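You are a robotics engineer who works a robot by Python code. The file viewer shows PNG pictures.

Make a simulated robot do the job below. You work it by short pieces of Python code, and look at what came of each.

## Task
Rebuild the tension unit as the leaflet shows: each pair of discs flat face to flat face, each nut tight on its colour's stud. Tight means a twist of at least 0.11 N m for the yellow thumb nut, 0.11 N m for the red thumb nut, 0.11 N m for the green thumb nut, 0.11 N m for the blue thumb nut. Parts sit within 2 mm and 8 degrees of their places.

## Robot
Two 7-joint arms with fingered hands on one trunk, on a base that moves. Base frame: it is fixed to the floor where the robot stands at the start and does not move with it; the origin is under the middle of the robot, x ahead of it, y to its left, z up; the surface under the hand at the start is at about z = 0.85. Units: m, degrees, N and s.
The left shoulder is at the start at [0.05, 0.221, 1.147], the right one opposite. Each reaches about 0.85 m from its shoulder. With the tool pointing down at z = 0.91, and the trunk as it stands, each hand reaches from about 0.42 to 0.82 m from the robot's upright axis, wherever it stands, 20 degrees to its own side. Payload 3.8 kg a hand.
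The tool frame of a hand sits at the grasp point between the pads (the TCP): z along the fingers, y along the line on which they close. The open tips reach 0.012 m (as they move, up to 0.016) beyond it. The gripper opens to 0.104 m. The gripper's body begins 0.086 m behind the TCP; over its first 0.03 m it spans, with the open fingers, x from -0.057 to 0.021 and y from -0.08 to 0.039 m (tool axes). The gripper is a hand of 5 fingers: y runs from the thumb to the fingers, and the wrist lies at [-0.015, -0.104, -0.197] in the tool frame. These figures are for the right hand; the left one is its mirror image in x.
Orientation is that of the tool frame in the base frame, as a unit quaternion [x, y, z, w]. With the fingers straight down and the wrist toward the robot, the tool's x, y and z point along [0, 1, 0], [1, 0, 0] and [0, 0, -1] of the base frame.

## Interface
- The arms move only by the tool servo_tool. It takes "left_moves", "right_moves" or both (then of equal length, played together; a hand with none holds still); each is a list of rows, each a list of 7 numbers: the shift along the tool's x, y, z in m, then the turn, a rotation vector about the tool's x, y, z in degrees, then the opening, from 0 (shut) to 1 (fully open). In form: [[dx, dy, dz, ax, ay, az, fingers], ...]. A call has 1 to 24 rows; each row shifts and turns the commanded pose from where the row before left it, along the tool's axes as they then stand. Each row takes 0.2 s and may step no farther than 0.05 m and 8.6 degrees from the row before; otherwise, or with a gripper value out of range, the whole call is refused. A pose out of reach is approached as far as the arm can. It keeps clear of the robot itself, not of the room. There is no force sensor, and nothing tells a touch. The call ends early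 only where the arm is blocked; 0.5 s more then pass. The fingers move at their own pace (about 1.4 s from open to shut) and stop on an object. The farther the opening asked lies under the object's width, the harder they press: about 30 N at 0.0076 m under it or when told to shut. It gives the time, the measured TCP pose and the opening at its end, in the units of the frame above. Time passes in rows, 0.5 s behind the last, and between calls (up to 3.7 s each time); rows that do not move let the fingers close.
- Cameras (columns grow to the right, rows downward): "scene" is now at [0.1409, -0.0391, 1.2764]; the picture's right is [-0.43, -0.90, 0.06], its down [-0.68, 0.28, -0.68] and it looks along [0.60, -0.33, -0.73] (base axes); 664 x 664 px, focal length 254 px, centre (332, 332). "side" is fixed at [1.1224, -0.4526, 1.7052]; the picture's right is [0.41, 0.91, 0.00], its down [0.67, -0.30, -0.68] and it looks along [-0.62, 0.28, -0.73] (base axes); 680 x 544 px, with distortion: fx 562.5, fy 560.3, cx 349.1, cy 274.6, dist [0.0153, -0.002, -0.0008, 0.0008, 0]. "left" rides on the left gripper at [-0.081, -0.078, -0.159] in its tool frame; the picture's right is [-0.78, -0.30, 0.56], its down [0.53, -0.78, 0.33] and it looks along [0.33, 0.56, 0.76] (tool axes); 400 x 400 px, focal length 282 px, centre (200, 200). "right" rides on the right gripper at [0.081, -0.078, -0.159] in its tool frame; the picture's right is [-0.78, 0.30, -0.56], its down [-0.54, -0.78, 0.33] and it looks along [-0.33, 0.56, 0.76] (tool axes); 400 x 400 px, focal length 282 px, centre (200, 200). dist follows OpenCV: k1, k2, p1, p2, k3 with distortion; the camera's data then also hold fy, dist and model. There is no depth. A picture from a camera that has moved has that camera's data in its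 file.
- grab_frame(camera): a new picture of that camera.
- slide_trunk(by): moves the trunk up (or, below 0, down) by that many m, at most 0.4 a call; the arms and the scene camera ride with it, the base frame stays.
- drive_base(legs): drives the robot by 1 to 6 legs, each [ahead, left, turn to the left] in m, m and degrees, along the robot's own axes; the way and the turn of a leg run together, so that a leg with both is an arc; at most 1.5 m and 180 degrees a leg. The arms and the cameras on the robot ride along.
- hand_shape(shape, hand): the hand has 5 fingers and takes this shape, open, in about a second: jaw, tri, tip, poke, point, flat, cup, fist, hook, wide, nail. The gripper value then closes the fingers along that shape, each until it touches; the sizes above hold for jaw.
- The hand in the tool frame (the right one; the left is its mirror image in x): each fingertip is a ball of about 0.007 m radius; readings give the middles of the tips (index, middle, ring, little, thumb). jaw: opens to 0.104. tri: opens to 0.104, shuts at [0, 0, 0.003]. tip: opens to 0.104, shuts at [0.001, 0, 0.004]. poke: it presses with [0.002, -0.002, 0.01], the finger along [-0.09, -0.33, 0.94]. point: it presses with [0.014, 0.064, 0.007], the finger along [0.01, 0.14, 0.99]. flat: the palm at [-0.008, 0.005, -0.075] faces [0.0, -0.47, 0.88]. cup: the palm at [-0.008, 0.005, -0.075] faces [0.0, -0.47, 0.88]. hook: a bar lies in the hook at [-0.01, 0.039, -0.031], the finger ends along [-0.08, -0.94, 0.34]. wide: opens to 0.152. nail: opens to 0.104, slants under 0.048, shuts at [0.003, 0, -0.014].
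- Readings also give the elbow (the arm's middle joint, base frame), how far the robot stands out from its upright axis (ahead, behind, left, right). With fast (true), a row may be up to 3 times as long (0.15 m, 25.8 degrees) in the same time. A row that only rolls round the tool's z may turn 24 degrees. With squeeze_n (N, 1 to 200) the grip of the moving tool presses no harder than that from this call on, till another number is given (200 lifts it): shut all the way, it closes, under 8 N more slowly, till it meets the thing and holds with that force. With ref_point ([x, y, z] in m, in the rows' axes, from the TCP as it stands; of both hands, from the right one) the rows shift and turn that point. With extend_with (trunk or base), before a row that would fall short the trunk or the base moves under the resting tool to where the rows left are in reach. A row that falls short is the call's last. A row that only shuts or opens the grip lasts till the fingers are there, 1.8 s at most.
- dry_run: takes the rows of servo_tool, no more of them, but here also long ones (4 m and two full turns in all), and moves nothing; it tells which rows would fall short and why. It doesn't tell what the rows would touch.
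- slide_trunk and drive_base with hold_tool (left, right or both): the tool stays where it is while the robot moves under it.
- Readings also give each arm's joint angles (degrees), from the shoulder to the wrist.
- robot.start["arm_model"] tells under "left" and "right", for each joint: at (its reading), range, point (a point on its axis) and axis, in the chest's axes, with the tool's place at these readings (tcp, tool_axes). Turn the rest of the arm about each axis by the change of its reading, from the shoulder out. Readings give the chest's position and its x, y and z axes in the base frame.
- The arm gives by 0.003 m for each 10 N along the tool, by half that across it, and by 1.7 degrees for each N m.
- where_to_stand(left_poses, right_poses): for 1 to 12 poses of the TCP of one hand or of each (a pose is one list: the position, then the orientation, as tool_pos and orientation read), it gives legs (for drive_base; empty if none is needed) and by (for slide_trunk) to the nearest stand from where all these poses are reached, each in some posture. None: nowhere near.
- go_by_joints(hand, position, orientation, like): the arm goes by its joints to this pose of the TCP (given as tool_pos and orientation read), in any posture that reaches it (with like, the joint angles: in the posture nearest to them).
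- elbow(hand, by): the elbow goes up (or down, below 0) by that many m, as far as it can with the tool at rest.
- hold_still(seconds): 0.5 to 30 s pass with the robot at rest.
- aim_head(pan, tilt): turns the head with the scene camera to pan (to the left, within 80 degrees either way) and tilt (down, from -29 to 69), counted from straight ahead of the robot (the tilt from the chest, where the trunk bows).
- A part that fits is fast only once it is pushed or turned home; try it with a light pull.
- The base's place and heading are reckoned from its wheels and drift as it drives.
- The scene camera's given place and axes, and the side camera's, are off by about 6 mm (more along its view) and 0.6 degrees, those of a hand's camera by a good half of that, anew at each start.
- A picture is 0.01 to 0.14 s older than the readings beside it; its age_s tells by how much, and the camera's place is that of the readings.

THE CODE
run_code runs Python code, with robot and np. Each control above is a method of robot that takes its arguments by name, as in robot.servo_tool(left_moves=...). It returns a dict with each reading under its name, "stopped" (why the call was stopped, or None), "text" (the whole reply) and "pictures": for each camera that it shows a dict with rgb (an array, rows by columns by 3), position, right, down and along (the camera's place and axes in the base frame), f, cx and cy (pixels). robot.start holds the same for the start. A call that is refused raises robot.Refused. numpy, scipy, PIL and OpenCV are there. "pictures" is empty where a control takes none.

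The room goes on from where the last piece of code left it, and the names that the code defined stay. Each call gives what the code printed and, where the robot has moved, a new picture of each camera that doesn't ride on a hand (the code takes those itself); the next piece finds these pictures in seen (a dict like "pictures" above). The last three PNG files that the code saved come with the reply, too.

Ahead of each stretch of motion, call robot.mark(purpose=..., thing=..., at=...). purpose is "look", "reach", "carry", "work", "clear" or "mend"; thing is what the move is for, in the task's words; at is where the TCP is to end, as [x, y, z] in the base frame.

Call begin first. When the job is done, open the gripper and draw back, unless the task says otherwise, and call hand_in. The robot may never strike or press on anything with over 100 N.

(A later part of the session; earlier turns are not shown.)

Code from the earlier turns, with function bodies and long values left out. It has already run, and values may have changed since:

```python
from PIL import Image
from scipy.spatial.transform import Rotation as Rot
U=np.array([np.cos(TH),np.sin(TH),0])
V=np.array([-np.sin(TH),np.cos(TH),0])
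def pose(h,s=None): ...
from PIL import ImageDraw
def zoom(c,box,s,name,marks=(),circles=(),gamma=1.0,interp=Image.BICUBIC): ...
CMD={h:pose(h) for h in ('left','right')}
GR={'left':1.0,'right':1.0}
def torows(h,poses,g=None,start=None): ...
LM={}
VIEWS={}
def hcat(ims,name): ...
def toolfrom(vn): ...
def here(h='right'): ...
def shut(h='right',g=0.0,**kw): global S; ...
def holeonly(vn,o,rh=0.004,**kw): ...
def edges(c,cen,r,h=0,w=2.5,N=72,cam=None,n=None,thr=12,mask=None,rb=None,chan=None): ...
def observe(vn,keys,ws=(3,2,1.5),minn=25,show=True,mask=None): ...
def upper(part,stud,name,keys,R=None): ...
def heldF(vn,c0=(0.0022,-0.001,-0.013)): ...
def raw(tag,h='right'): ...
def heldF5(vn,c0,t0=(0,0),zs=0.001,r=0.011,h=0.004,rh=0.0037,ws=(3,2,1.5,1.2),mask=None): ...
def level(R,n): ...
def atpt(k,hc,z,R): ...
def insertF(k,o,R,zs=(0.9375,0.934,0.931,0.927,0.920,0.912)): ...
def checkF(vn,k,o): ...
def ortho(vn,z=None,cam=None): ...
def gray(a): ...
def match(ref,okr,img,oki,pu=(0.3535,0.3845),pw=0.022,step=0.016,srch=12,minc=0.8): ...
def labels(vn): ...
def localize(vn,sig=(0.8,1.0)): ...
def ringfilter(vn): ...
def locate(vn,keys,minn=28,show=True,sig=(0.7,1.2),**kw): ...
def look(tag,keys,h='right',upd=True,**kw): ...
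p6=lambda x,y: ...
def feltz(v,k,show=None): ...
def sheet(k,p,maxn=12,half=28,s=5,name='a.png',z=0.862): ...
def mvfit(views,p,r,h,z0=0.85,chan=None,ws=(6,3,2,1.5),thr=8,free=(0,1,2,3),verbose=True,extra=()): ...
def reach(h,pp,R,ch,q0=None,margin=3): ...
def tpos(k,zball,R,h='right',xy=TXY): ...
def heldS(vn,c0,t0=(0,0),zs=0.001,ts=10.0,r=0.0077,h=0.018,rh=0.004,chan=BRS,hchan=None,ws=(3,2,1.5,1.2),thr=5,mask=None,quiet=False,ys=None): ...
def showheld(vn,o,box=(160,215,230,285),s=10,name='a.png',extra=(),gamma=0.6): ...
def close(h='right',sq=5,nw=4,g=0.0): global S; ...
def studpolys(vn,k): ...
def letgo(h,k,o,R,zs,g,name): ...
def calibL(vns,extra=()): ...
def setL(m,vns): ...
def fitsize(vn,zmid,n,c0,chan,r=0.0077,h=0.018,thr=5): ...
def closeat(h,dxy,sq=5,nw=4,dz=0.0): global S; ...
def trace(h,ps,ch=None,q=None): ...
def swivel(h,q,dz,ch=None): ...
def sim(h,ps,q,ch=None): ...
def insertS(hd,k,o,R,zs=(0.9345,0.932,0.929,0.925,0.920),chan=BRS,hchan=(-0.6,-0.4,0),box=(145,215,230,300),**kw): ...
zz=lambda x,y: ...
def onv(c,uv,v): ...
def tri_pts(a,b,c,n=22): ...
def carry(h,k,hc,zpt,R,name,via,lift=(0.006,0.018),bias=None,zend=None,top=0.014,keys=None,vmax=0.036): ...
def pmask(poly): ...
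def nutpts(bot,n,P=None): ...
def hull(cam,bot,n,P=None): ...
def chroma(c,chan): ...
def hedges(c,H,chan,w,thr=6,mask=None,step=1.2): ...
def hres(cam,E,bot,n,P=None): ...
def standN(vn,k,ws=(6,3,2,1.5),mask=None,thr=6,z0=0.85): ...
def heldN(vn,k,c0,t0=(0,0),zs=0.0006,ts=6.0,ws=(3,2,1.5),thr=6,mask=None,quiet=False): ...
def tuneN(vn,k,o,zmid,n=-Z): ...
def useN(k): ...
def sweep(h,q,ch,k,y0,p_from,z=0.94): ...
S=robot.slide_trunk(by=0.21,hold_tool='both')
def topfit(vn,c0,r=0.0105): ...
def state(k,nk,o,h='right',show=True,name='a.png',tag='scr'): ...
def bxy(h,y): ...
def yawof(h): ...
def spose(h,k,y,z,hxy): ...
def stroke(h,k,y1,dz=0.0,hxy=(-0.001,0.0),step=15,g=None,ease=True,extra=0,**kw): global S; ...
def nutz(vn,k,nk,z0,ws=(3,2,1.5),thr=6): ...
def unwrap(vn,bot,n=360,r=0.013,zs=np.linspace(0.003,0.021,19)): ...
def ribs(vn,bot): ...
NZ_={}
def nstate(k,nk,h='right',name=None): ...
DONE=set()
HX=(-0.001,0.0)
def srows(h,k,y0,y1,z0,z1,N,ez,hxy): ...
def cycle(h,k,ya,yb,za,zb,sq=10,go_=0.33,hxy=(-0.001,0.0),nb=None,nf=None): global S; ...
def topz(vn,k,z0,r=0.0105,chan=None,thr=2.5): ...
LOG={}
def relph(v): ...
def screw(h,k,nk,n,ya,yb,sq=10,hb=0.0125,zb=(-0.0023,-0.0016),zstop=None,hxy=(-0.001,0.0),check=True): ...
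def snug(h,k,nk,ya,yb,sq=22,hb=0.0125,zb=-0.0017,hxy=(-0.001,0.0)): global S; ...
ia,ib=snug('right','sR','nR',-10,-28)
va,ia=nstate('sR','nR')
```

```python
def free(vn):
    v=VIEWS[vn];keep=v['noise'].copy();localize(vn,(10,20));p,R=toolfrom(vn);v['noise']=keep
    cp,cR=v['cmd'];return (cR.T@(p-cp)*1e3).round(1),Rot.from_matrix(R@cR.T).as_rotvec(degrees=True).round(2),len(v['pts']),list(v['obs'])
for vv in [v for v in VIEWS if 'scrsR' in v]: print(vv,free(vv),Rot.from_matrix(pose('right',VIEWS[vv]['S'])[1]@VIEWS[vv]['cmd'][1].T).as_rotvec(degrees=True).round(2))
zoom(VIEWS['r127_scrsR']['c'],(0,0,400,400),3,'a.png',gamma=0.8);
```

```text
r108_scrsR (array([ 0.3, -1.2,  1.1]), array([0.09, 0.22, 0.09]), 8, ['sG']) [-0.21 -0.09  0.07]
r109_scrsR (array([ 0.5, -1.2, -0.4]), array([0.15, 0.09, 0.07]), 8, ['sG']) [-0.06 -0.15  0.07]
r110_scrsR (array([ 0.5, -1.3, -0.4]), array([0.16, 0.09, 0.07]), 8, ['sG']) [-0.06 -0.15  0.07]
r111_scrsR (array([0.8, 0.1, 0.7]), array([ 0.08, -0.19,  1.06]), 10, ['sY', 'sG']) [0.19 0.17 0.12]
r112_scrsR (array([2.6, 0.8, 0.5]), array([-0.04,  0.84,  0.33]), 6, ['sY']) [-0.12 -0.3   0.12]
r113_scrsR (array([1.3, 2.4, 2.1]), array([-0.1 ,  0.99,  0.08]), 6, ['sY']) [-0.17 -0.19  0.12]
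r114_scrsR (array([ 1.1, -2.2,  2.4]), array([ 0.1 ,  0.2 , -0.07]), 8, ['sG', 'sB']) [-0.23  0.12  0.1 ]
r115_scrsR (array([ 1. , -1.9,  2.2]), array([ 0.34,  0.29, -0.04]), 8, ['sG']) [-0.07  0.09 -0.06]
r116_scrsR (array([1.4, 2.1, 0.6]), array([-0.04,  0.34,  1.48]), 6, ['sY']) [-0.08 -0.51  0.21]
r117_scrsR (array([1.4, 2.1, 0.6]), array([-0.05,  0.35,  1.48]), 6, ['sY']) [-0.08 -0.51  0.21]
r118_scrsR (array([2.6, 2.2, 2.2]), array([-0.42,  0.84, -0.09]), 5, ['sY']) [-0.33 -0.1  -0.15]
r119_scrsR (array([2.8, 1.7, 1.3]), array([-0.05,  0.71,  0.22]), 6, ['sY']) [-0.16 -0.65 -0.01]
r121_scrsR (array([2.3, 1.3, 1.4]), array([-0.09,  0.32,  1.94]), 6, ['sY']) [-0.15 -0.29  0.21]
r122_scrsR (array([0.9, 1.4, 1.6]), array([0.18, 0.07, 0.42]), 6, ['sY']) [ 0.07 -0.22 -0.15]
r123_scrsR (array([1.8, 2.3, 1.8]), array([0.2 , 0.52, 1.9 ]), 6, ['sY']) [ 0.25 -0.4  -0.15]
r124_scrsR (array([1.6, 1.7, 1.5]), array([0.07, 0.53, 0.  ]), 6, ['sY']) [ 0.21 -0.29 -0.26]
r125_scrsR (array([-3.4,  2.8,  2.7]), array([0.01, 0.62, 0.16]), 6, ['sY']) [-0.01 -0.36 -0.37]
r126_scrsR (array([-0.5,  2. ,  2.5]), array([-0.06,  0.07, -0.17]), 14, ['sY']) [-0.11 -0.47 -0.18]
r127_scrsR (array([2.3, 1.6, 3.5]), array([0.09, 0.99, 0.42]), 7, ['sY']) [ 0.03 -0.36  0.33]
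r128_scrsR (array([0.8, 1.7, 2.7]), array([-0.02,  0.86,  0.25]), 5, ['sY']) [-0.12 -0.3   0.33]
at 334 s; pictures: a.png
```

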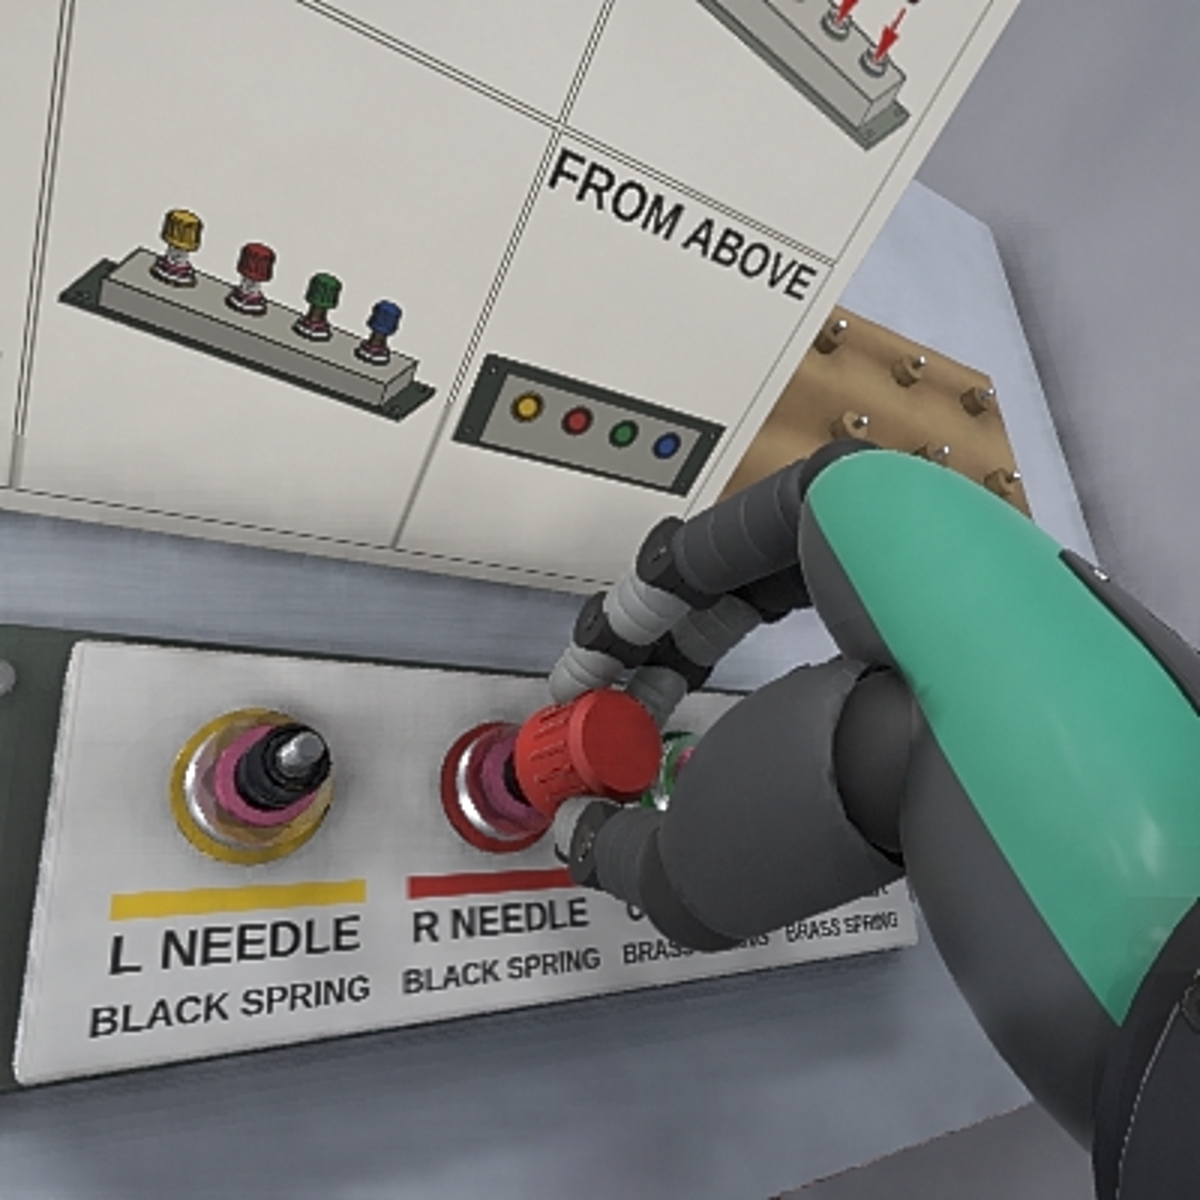

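```python
def rr(h,ps,g,**kw):
    global S
    rows=torows(h,ps,g)
    for r in rows:
        r[3]=r[4]=0.0
        if max(abs(x) for x in r[:3])<1e-7 and abs(r[5])<1e-5: r[:6]=[0.0]*6
    S=robot.servo_tool(**{h+'_moves':rows},**kw);CMD[h]=ps[-1];GR[h]=rows[-1][-1]
    if S['stopped']: print('STOPPED',S['stopped']);raise RuntimeError('stopped')
def tips(h): return np.round(np.array(S[h+'_fingertips'])[[0,1,4]]*1e3,1).tolist()
robot.mark(purpose='work',thing='screw the red thumb nut tight',at=[float(x) for x in np.round(np.r_[LM['sR']['c'][:2],0.939],3)])
z=here()[2];ps=srows('right','sR',-28,20,z,z,3,0.2,HX)
rr('right',ps+[ps[-1]]*2,[0.36,0.33,0.33,0.0,0.0],squeeze_n=30)
va,ia=nstate('sR','nR');print('   ',tips('right'),free(va));ims=[ia]
for ya,yb in ((20,2),(2,-14)):
    ps=srows('right','sR',ya,yb,z,z,2,0.0,HX);rr('right',ps+[ps[-1]],0.0)
    va,ia=nstate('sR','nR');print('   ',tips('right'),free(va));ims.append(ia)
hcat([i.resize((520,520)) for i in ims],'a.png')
```

```text
r129_scrsR t 336.0 yaw 19.9 lab 10 toolz 0.9387 bias [ 0.7 -0.4 -2.5] rot [ 0.03  0.03 -0.08] w 0.0191 | nut z 0.9233 side -0.2 rib 17.4 rel 20.0 amp 4.6 stud in tool [-1.2  0.6]
    [[9.3, 14.6, 4.3], [-8.7, 15.8, 4.0], [1.1, -17.0, 3.0]] (array([-0.5,  0.3,  2.4]), array([-0.02, -0.18, -0.08]), 10, ['sY', 'sG', 'sB'])
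r130_scrsR t 337.1 yaw 2.0 lab 14 toolz 0.9384 bias [ 1.5  0.7 -2.7] rot [ 0.07 -0.1   0.05] w 0.0148 | nut z 0.9232 side -0.2 rib 16.5 rel 14.4 amp 4.9 stud in tool [-1.9 -0.1]
    [[9.3, 12.8, 2.6], [-4.3, 16.6, 4.3], [-3.0, -18.0, 2.3]] (array([0.6, 1.3, 2.6]), array([ 0.02, -0.33,  0.05]), 14, ['sY', 'sB'])
r131_scrsR t 338.2 yaw -13.8 lab 12 toolz 0.9385 bias [ 0.3 -2.6 -2.7] rot [-0.22  0.02  0.2 ] w 0.0147 | nut z 0.9232 side -0.1 rib 8.4 rel 22.2 amp 4.7 stud in tool [1.6 0.7]
    [[11.3, 14.7, 2.5], [-7.9, 15.3, 4.5], [-2.1, -16.3, 1.8]] (array([-2.3,  1.3,  3.1]), array([-0.16,  0.47,  0.2 ]), 12, ['sY'])
at 338 s; pictures: scene, side, a.png
```

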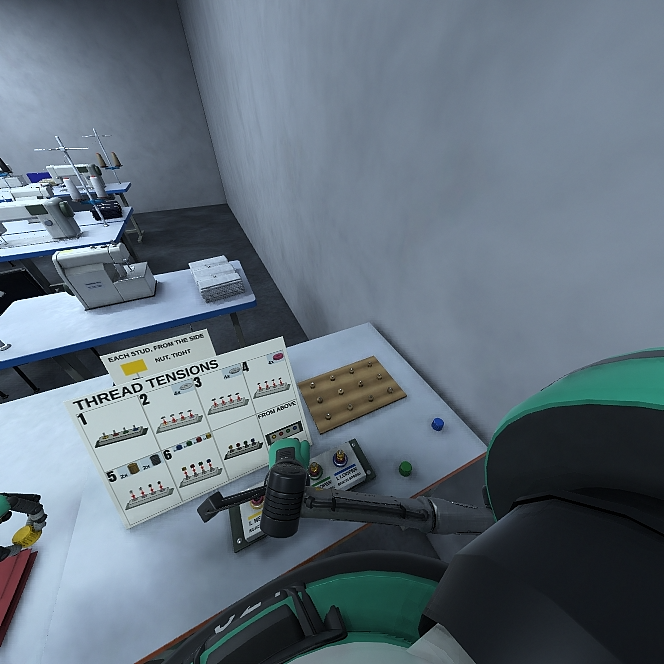

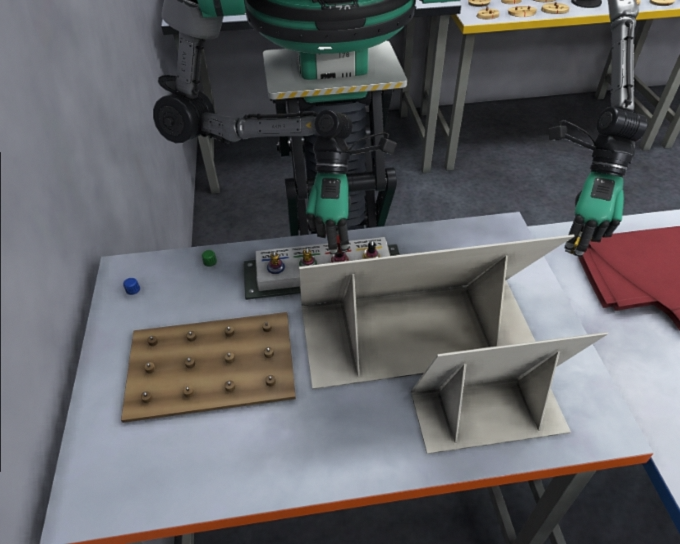

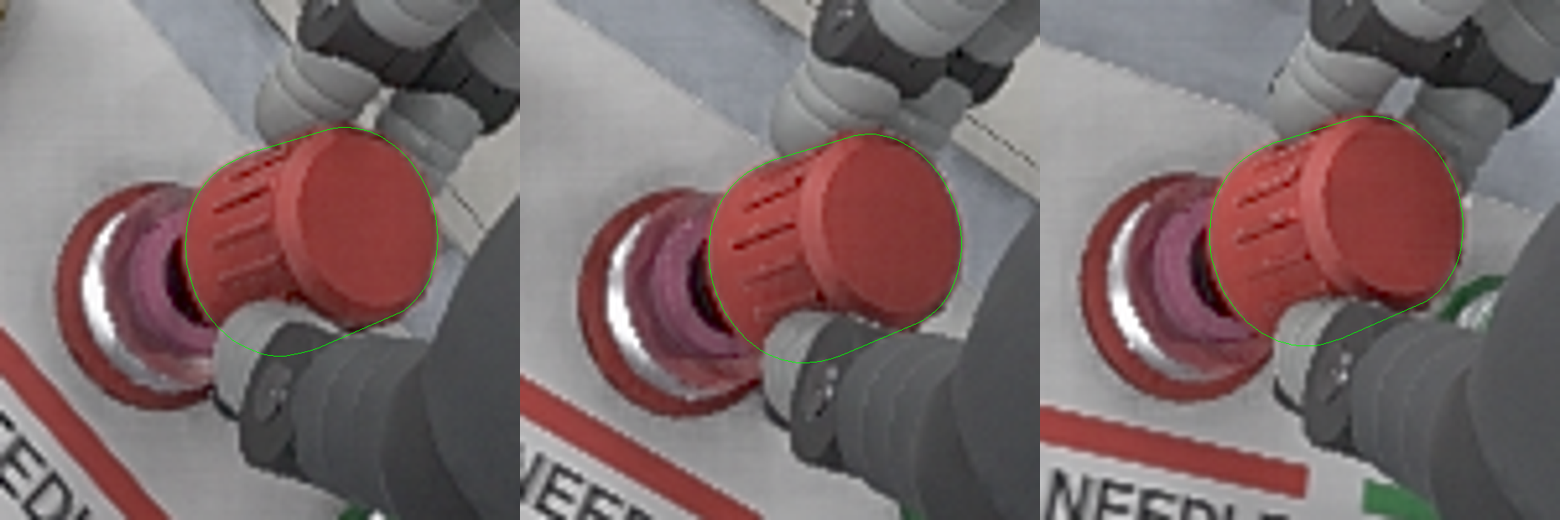

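```python
ims=[]
for ya,yb in ((-14,-27),(-27,-40)):
    ps=srows('right','sR',ya,yb,z,z,2,0.0,HX);rr('right',ps+[ps[-1]],0.0)
    va,ia=nstate('sR','nR');print('   ',tips('right'),free(va));ims.append(ia)
hcat(ims,'a.png')
```

```text
r132_scrsR t 339.2 yaw -26.7 lab 7 toolz 0.9385 bias [ 1.   0.1 -2.6] rot [-0.34  0.04  0.29] w 0.0147 | nut z 0.9235 side -0.2 rib 19.2 rel 0.9 amp 4.7 stud in tool [-0.9  0.7]
    [[6.0, 16.4, 4.3], [-8.0, 11.7, 3.0], [-0.5, -16.3, 2.1]] (array([0.9, 1.3, 3. ]), array([-0.4 ,  0.59,  0.34]), 7, ['sY'])
r133_scrsR t 340.3 yaw -40.0 lab 6 toolz 0.9387 bias [-0.2 -4.6 -2.4] rot [-0.47  0.06 -0.01] w 0.0135 | nut z 0.9235 side -0.4 rib 21.3 rel 16.3 amp 4.0 stud in tool [ 3.7 -1.4]
    [[9.4, 15.4, 3.0], [-6.2, 12.7, 2.5], [-2.9, -17.5, 2.0]] (array([-3. ,  3.2,  3.1]), array([-0.67,  1.08, -0.07]), 6, ['sY'])
at 340 s; pictures: scene, side, a.png
```

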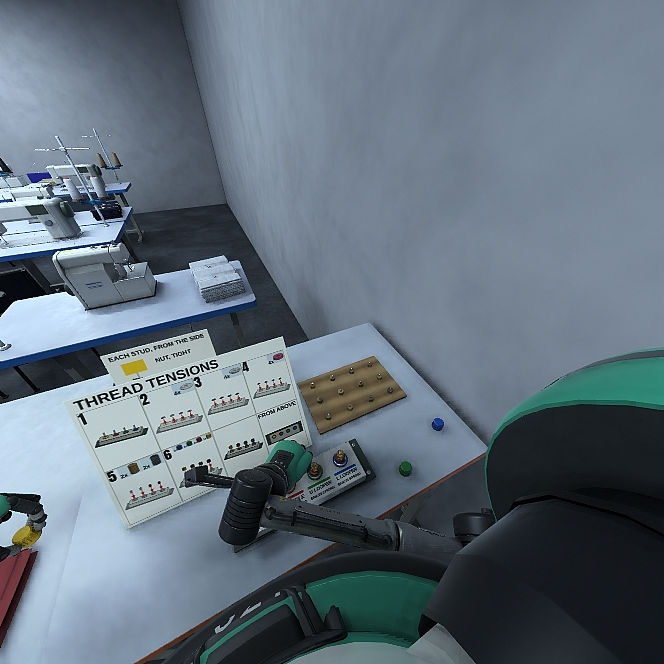

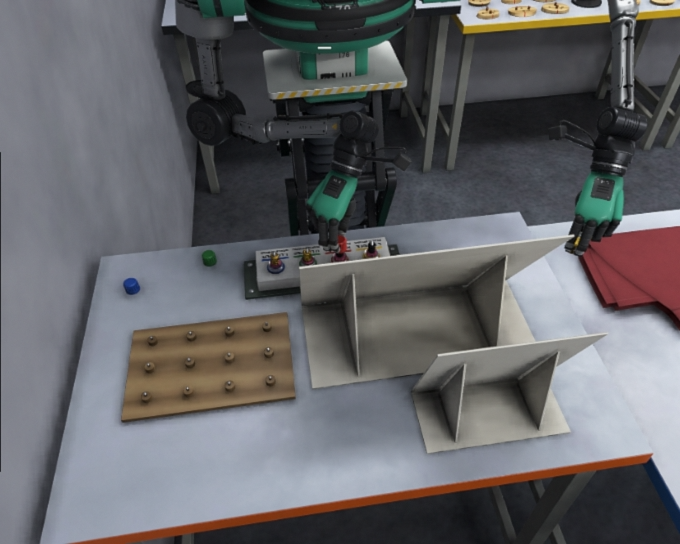

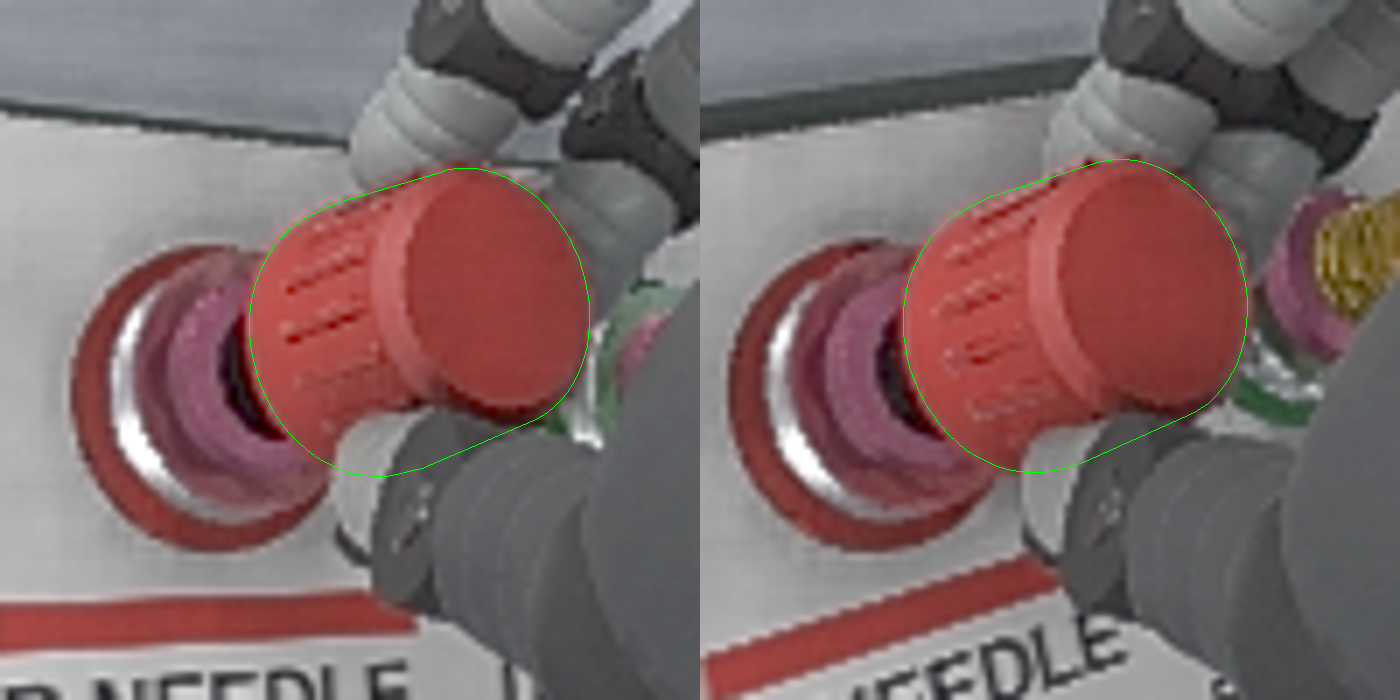

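```python
va,ia=nstate('sR','nR');print(VIEWS[va]['c'].get('age_s'),[VIEWS[v]['c'].get('age_s') for v in VIEWS if 'scrsR' in v])
for vv in [v for v in VIEWS if 'scrsR' in v][-10:]:
    s=VIEWS[vv]['S'];cp,cR=VIEWS[vv]['cmd'];p,R=pose('right',s);print(vv,'read',(cR.T@(p-cp)*1e3).round(1),'vision',(cR.T@(toolfrom(vv)[0]-cp)*1e3).round(1),s['right_gripper_width'])
print(S['text'])
ia.save('a.png')
```

```text
r134_scrsR t 340.3 yaw -40.0 lab 6 toolz 0.9387 bias [-0.2 -4.6 -2.4] rot [-0.47  0.06 -0.01] w 0.0135 | nut z 0.9235 side -0.4 rib 21.5 rel 16.5 amp 4.2 stud in tool [ 3.7 -1.4]
0.125 [0.136, 0.118, 0.118, 0.129, 0.106, 0.135, 0.125, 0.12, 0.109, 0.109, 0.137, 0.115, 0.125, 0.135, 0.122, 0.109, 0.126, 0.116, 0.112, 0.107, 0.106, 0.136, 0.132, 0.128, 0.125, 0.125]
r125_scrsR read [-6.3  3.1  2.7] vision [-4.   2.3  2.2] 0.0176
r126_scrsR read [-1.1  0.5  2.9] vision [-0.5  1.7  2.2] 0.0214
r127_scrsR read [ 1.5 -0.6  3.3] vision [1.7 0.7 2.6] 0.0168
r128_scrsR read [-0.2  0.   2.1] vision [0.3 0.9 2.1] 0.0409
r129_scrsR read [-0.2 -0.1  2.6] vision [-0.6  0.5  2.5] 0.0191
r130_scrsR read [0.8 1.2 2.8] vision [0.6 1.5 2.7] 0.0148
r131_scrsR read [-2.  -0.1  3.5] vision [-2.5  0.9  2.7] 0.0147
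r132_scrsR read [-4.   0.   3.5] vision [0.5 0.9 2.6] 0.0147
r133_scrsR read [-4.   0.6  3.4] vision [-3.7  2.8  2.4] 0.0135
r134_scrsR read [-4.   0.6  3.4] vision [-3.7  2.8  2.4] 0.0135
time_s: 340.3
left_tool_pos: [0.5872, 0.2546, 0.958]
left_orientation: [0.925, 0.38, 0.004, 0.0]
left_gripper_width: 0.0203
left_shape: tri
left_fingertips: [[-0.0088, 0.0166, 0.0039], [0.0093, 0.0182, 0.0034], [0.0251, -0.0038, -0.0655], [0.0369, -0.006, -0.0699], [0.0013, -0.0186, 0.0031]]
left_joint angles: [54.9, 85.6, -88.8, 98.8, 103.9, -22.4, -33.0]
left_elbow: [0.2757, 0.4528, 1.3376]
right_tool_pos: [0.3764, -0.1461, 0.9378]
right_orientation: [0.954, 0.299, -0.003, 0.007]
right_gripper_width: 0.0135
right_shape: tri
right_fingertips: [[0.0094, 0.0154, 0.003], [-0.0062, 0.0127, 0.0025], [-0.0253, -0.0047, -0.0664], [-0.0377, -0.005, -0.071], [-0.0029, -0.0175, 0.002]]
right_joint angles: [2.1, 11.1, -54.2, 113.4, -30.9, -106.9, 85.7]
right_elbow: [0.0619, -0.2786, 1.0745]
right joints allow a turn about the tool's z of: [20.0, -300.0]
trunk travel left (down, up): [-0.436, 0.02]
robot x, y, heading: [0.0877, -0.0234, -15.1]
stands out: [0.465, 0.387, 0.566, 0.34]
chest position: [0.0609, -0.0161, 1.3663]
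chest axes: [[0.966, -0.2586, -0.001], [0.2586, 0.966, 0.001], [0.0007, -0.0012, 1.0]]
head pan, tilt: [-25.7, 39.5]
at 340 s; pictures: a.png
```

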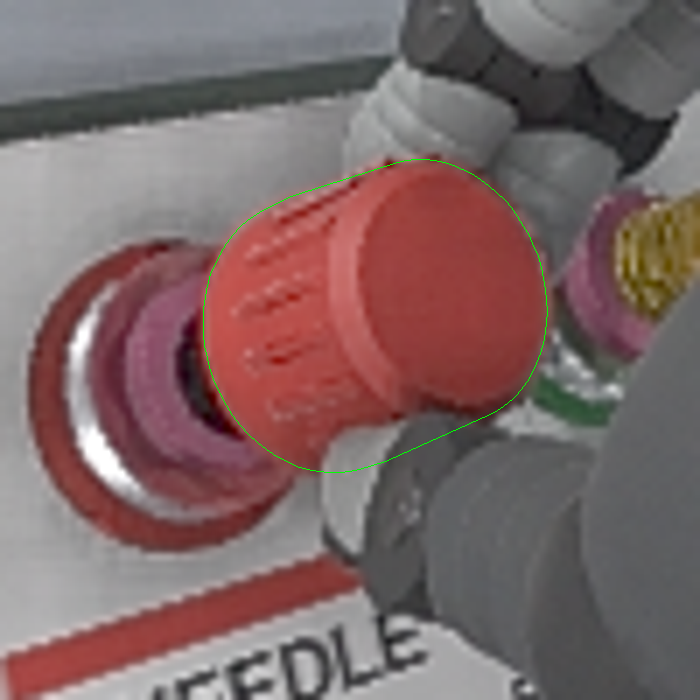

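```python
def nip(h,k,nk,ya,yb,sq=30,dx=0.0015,hb=0.0115,zb=-0.0024,n=3,hxy=(-0.001,0.0),look0=True):
    """regrip at ya, short firm turn to yb; the hand leans a little against the thumb's drag"""
    zt=NZ_[k]+hb+0.0035-zb;y0=yawof(h);p0,R0=CMD[h];ps=[];g=[]
    if GR[h]<0.1: ps.append((p0,R0));g.append(0.31)
    nb=max(1,int(np.ceil(abs(ya-y0)/18)));ps+=srows(h,k,y0,ya,p0[2],zt,nb,0.2,hxy);g+=[0.31]*nb
    rr(h,ps+[ps[-1]],g+[0.0],squeeze_n=sq)
    va,ia=nstate(k,nk,h);print('    ',tips(h))
    t=np.arange(1,n+1)/n;ps=[spose(h,k,ya+(yb-ya)*a,zt,(hxy[0]-dx*a,hxy[1])) for a in t]
    rr(h,ps+[ps[-1]],0.0)
    vb,ib=nstate(k,nk,h);cp,cR=CMD[h];print('    ',tips(h),free(vb)[:2],'read',(cR.T@(pose(h)[0]-cp)*1e3).round(1))
    return ia,ib
ia,ib=nip('right','sR','nR',25,-7)
hcat([ia,ib],'a.png')
```

```text
r135_scrsR t 344.0 yaw 24.9 lab 10 toolz 0.9383 bias [ 0.2 -0.4 -2.6] rot [ 0.01 -0.04 -0.09] w 0.0164 | nut z 0.9234 side -0.2 rib 21.3 rel 18.9 amp 4.6 stud in tool [-1.4  0.9]
     [[8.3, 14.8, 3.8], [-8.9, 15.7, 3.9], [0.0, -17.5, 2.3]]
r136_scrsR t 345.4 yaw -6.7 lab 15 toolz 0.9380 bias [ 1.1  0.6 -2.9] rot [-0.28 -0.12  0.27] w 0.0131 | nut z 0.9234 side -0.3 rib 19.1 rel 3.3 amp 5.1 stud in tool [-3.3  0.5]
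     [[8.8, 13.1, 2.8], [-5.8, 17.4, 3.8], [-9.3, -15.8, 1.9]] (array([0.8, 1.1, 3.2]), array([-0.36, -0.03,  0.26])) read [ 1.1 -0.3  3. ]
at 345 s; pictures: scene, side, a.png
```

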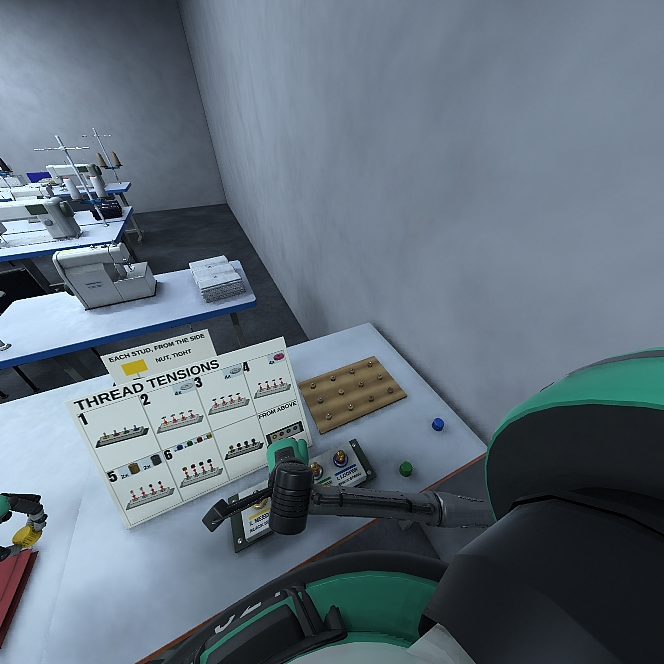

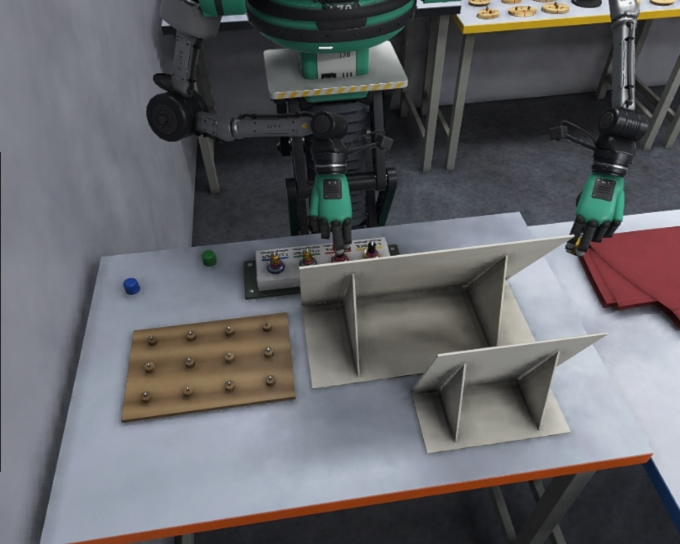

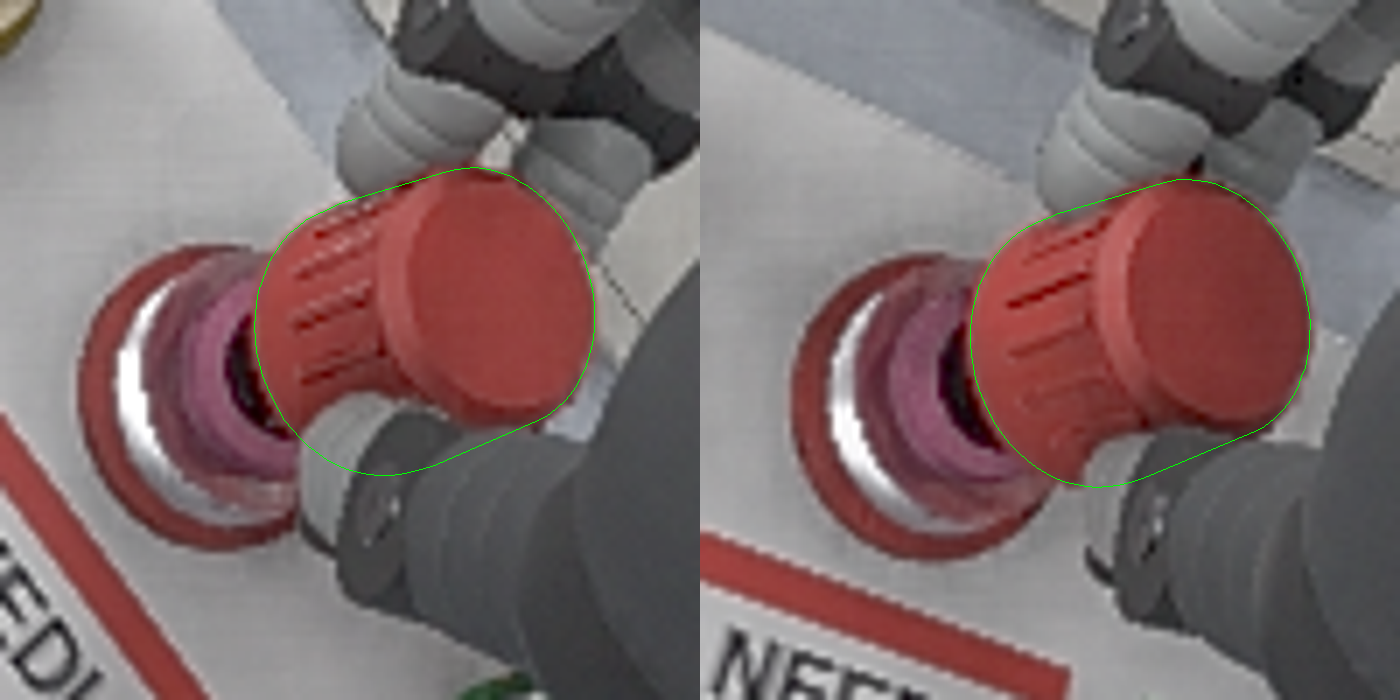

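```python
robot.mark(purpose='clear',thing='red thumb nut',at=[float(x) for x in np.round(np.r_[LM['sR']['c'][:2],0.98],3)])
shut('right',0.39)
va,ia=nstate('sR','nR');ia.save('a.png');print(free(va),tips('right'))
print(Rot.from_matrix(pose('right',VIEWS['r136_scrsR']['S'])[1]@CMD['right'][1].T).as_rotvec(degrees=True).round(2),Rot.from_matrix(pose('right')[1]@CMD['right'][1].T).as_rotvec(degrees=True).round(2))
print(VIEWS['r136_scrsR']['S']['right_joint angles'],S['right_joint angles'])
```

```text
t 347.1 w 0.0412 [0.009, 0.0277, 0.0038] [-0.0093, 0.0277, 0.0033] [-0.0002, -0.0295, 0.0028] None
r137_scrsR t 347.1 yaw -6.9 lab 10 toolz 0.9386 bias [ 1.1  0.2 -2.3] rot [-0.28 -0.15  0.09] w 0.0412 | nut z 0.9236 side -0.0 rib 20.0 rel 4.4 amp 5.1 stud in tool [-2.9  0.4]
(array([0.4, 1.2, 2.6]), array([-0.38, -0.07,  0.08]), 10, ['sY']) [[9.0, 27.7, 3.8], [-9.3, 27.7, 3.3], [-0.2, -29.5, 2.8]]
[-0.22 -0.29  0.28] [-0.32 -0.35  0.03]
[4.7, 26.3, -57.5, 122.4, -16.8, -87.8, 67.4] [4.7, 26.2, -57.4, 122.4, -16.8, -88.0, 67.4]
at 347 s; pictures: scene, side, a.png
```

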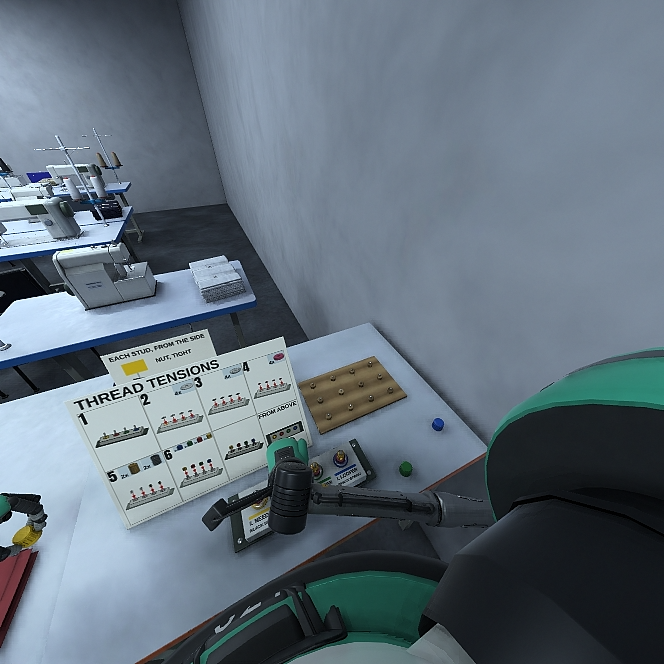

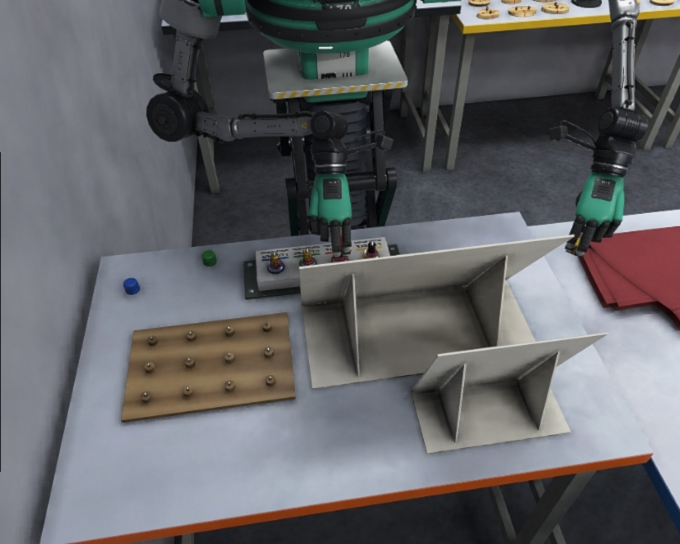

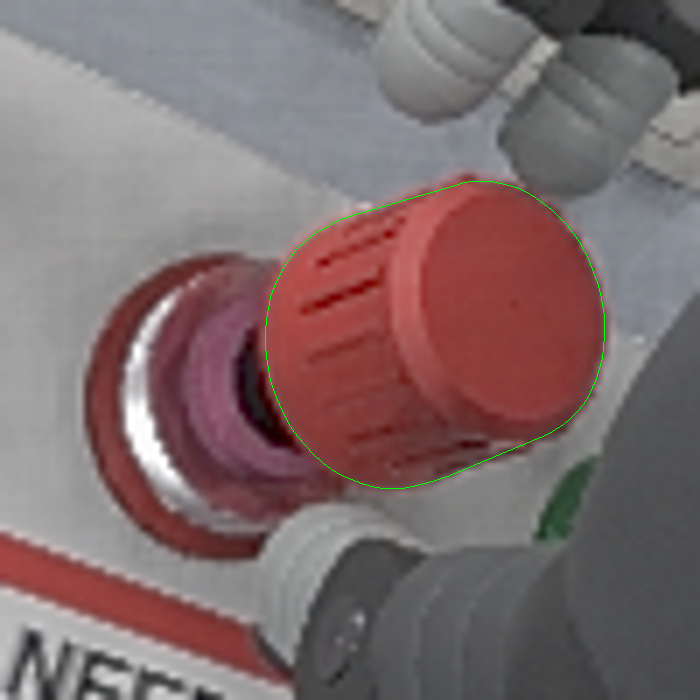

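```python
robot.mark(purpose='work',thing='screw the red thumb nut tight',at=[float(x) for x in np.round(np.r_[LM['sR']['c'][:2],0.939],3)])
ia,ib=nip('right','sR','nR',17,-7,sq=25,dx=-0.003)
hcat([ia,ib],'a.png')
print(Rot.from_matrix(pose('right')[1]@CMD['right'][1].T).as_rotvec(degrees=True).round(2))
```

```text
r138_scrsR t 349.4 yaw 16.9 lab 10 toolz 0.9383 bias [ 1.9 -0.4 -2.8] rot [-0.16 -0.21 -0.12] w 0.0172 | nut z 0.9234 side -0.2 rib 21.4 rel 4.5 amp 5.4 stud in tool [-0.7 -0.6]
     [[9.4, 13.7, 4.1], [-7.8, 13.7, 4.0], [0.9, -18.5, 2.2]]
r139_scrsR t 350.7 yaw -6.5 lab 15 toolz 0.9386 bias [ 2.1  2.9 -2.4] rot [ 0.1  -0.06  0.47] w 0.0144 | nut z 0.9232 side -0.2 rib 19.2 rel 3.3 amp 4.8 stud in tool [-1.2 -0.2]
     [[11.6, 12.0, 4.1], [-7.0, 16.3, 4.0], [-6.5, -17.5, 2.5]] (array([3.2, 1.8, 2.4]), array([ 0.1 , -0.06,  0.48])) read [3.4 0.6 2.7]
[ 0.22 -0.13  0.54]
at 351 s; pictures: scene, side, a.png
```

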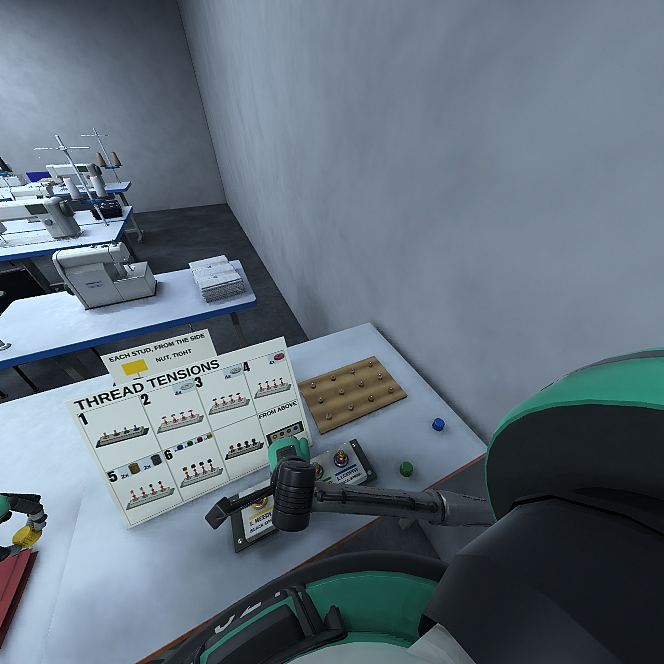

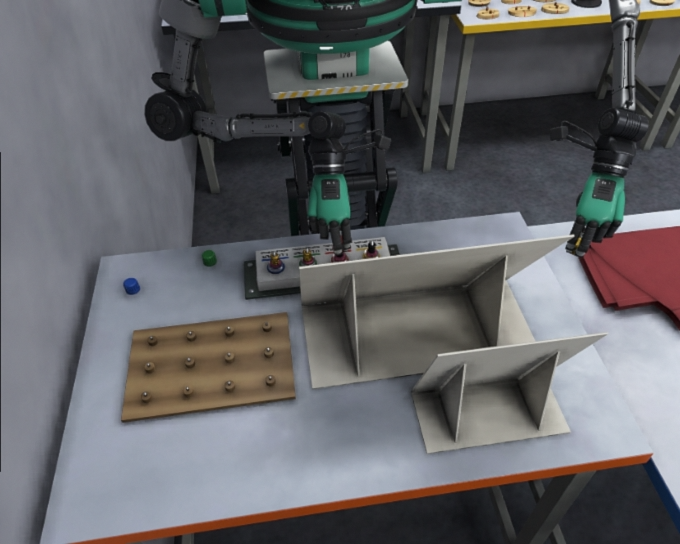

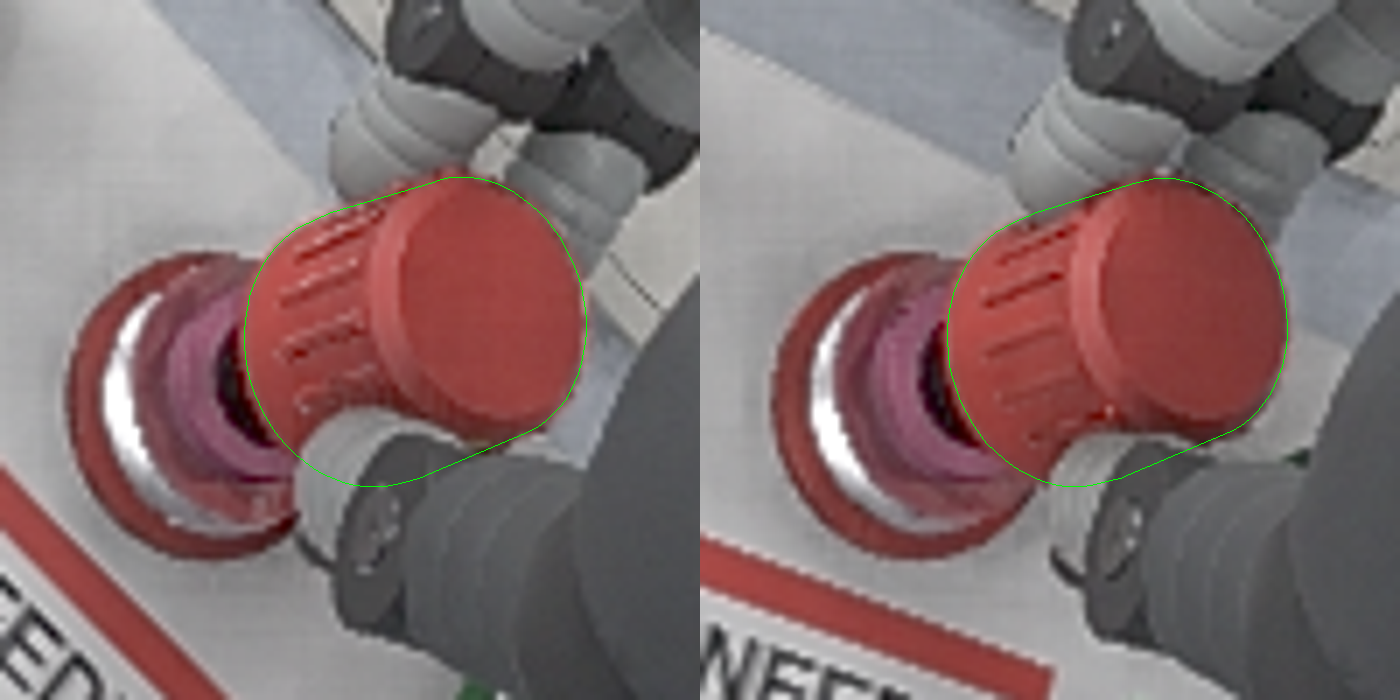

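```python
robot.mark(purpose='clear',thing='red thumb nut',at=[float(x) for x in np.round(np.r_[LM['sR']['c'][:2],0.98],3)])
shut('right',0.39)
va,ia=nstate('sR','nR');print(free(va),tips('right'),Rot.from_matrix(pose('right')[1]@CMD['right'][1].T).as_rotvec(degrees=True).round(2))
DONE.add('sR')
im=zoom(VIEWS['r118_scrsR']['c'],(150,140,290,330),7,None,gamma=0.6);d=ImageDraw.Draw(im)
for x in range(150,290,10): d.line([(x-150)*7,0,(x-150)*7,10],fill=(255,0,0));d.text(((x-150)*7+2,10),str(x),fill=(255,0,0))
for y in range(140,330,10): d.line([0,(y-140)*7,10,(y-140)*7],fill=(255,0,0));d.text((12,(y-140)*7),str(y),fill=(255,0,0))
im.save('a.png')
```

```text
t 352.4 w 0.0417 [0.0095, 0.0268, 0.0041] [-0.0081, 0.027, 0.0044] [-0.0006, -0.0295, 0.0028] None
r140_scrsR t 352.4 yaw -7.1 lab 9 toolz 0.9396 bias [ 1.4  0.2 -1.5] rot [-0.04 -0.07 -0.08] w 0.0417 | nut z 0.9235 side -0.1 rib 20.2 rel 4.7 amp 4.2 stud in tool [1.5 0.1]
(array([0.4, 1.7, 1.8]), array([ 0.02,  0.29, -0.09]), 9, ['sY']) [[9.5, 26.8, 4.1], [-8.1, 27.0, 4.4], [-0.6, -29.5, 2.8]] [-0.03 -0.16 -0.03]
at 352 s; pictures: scene, side, a.png
```

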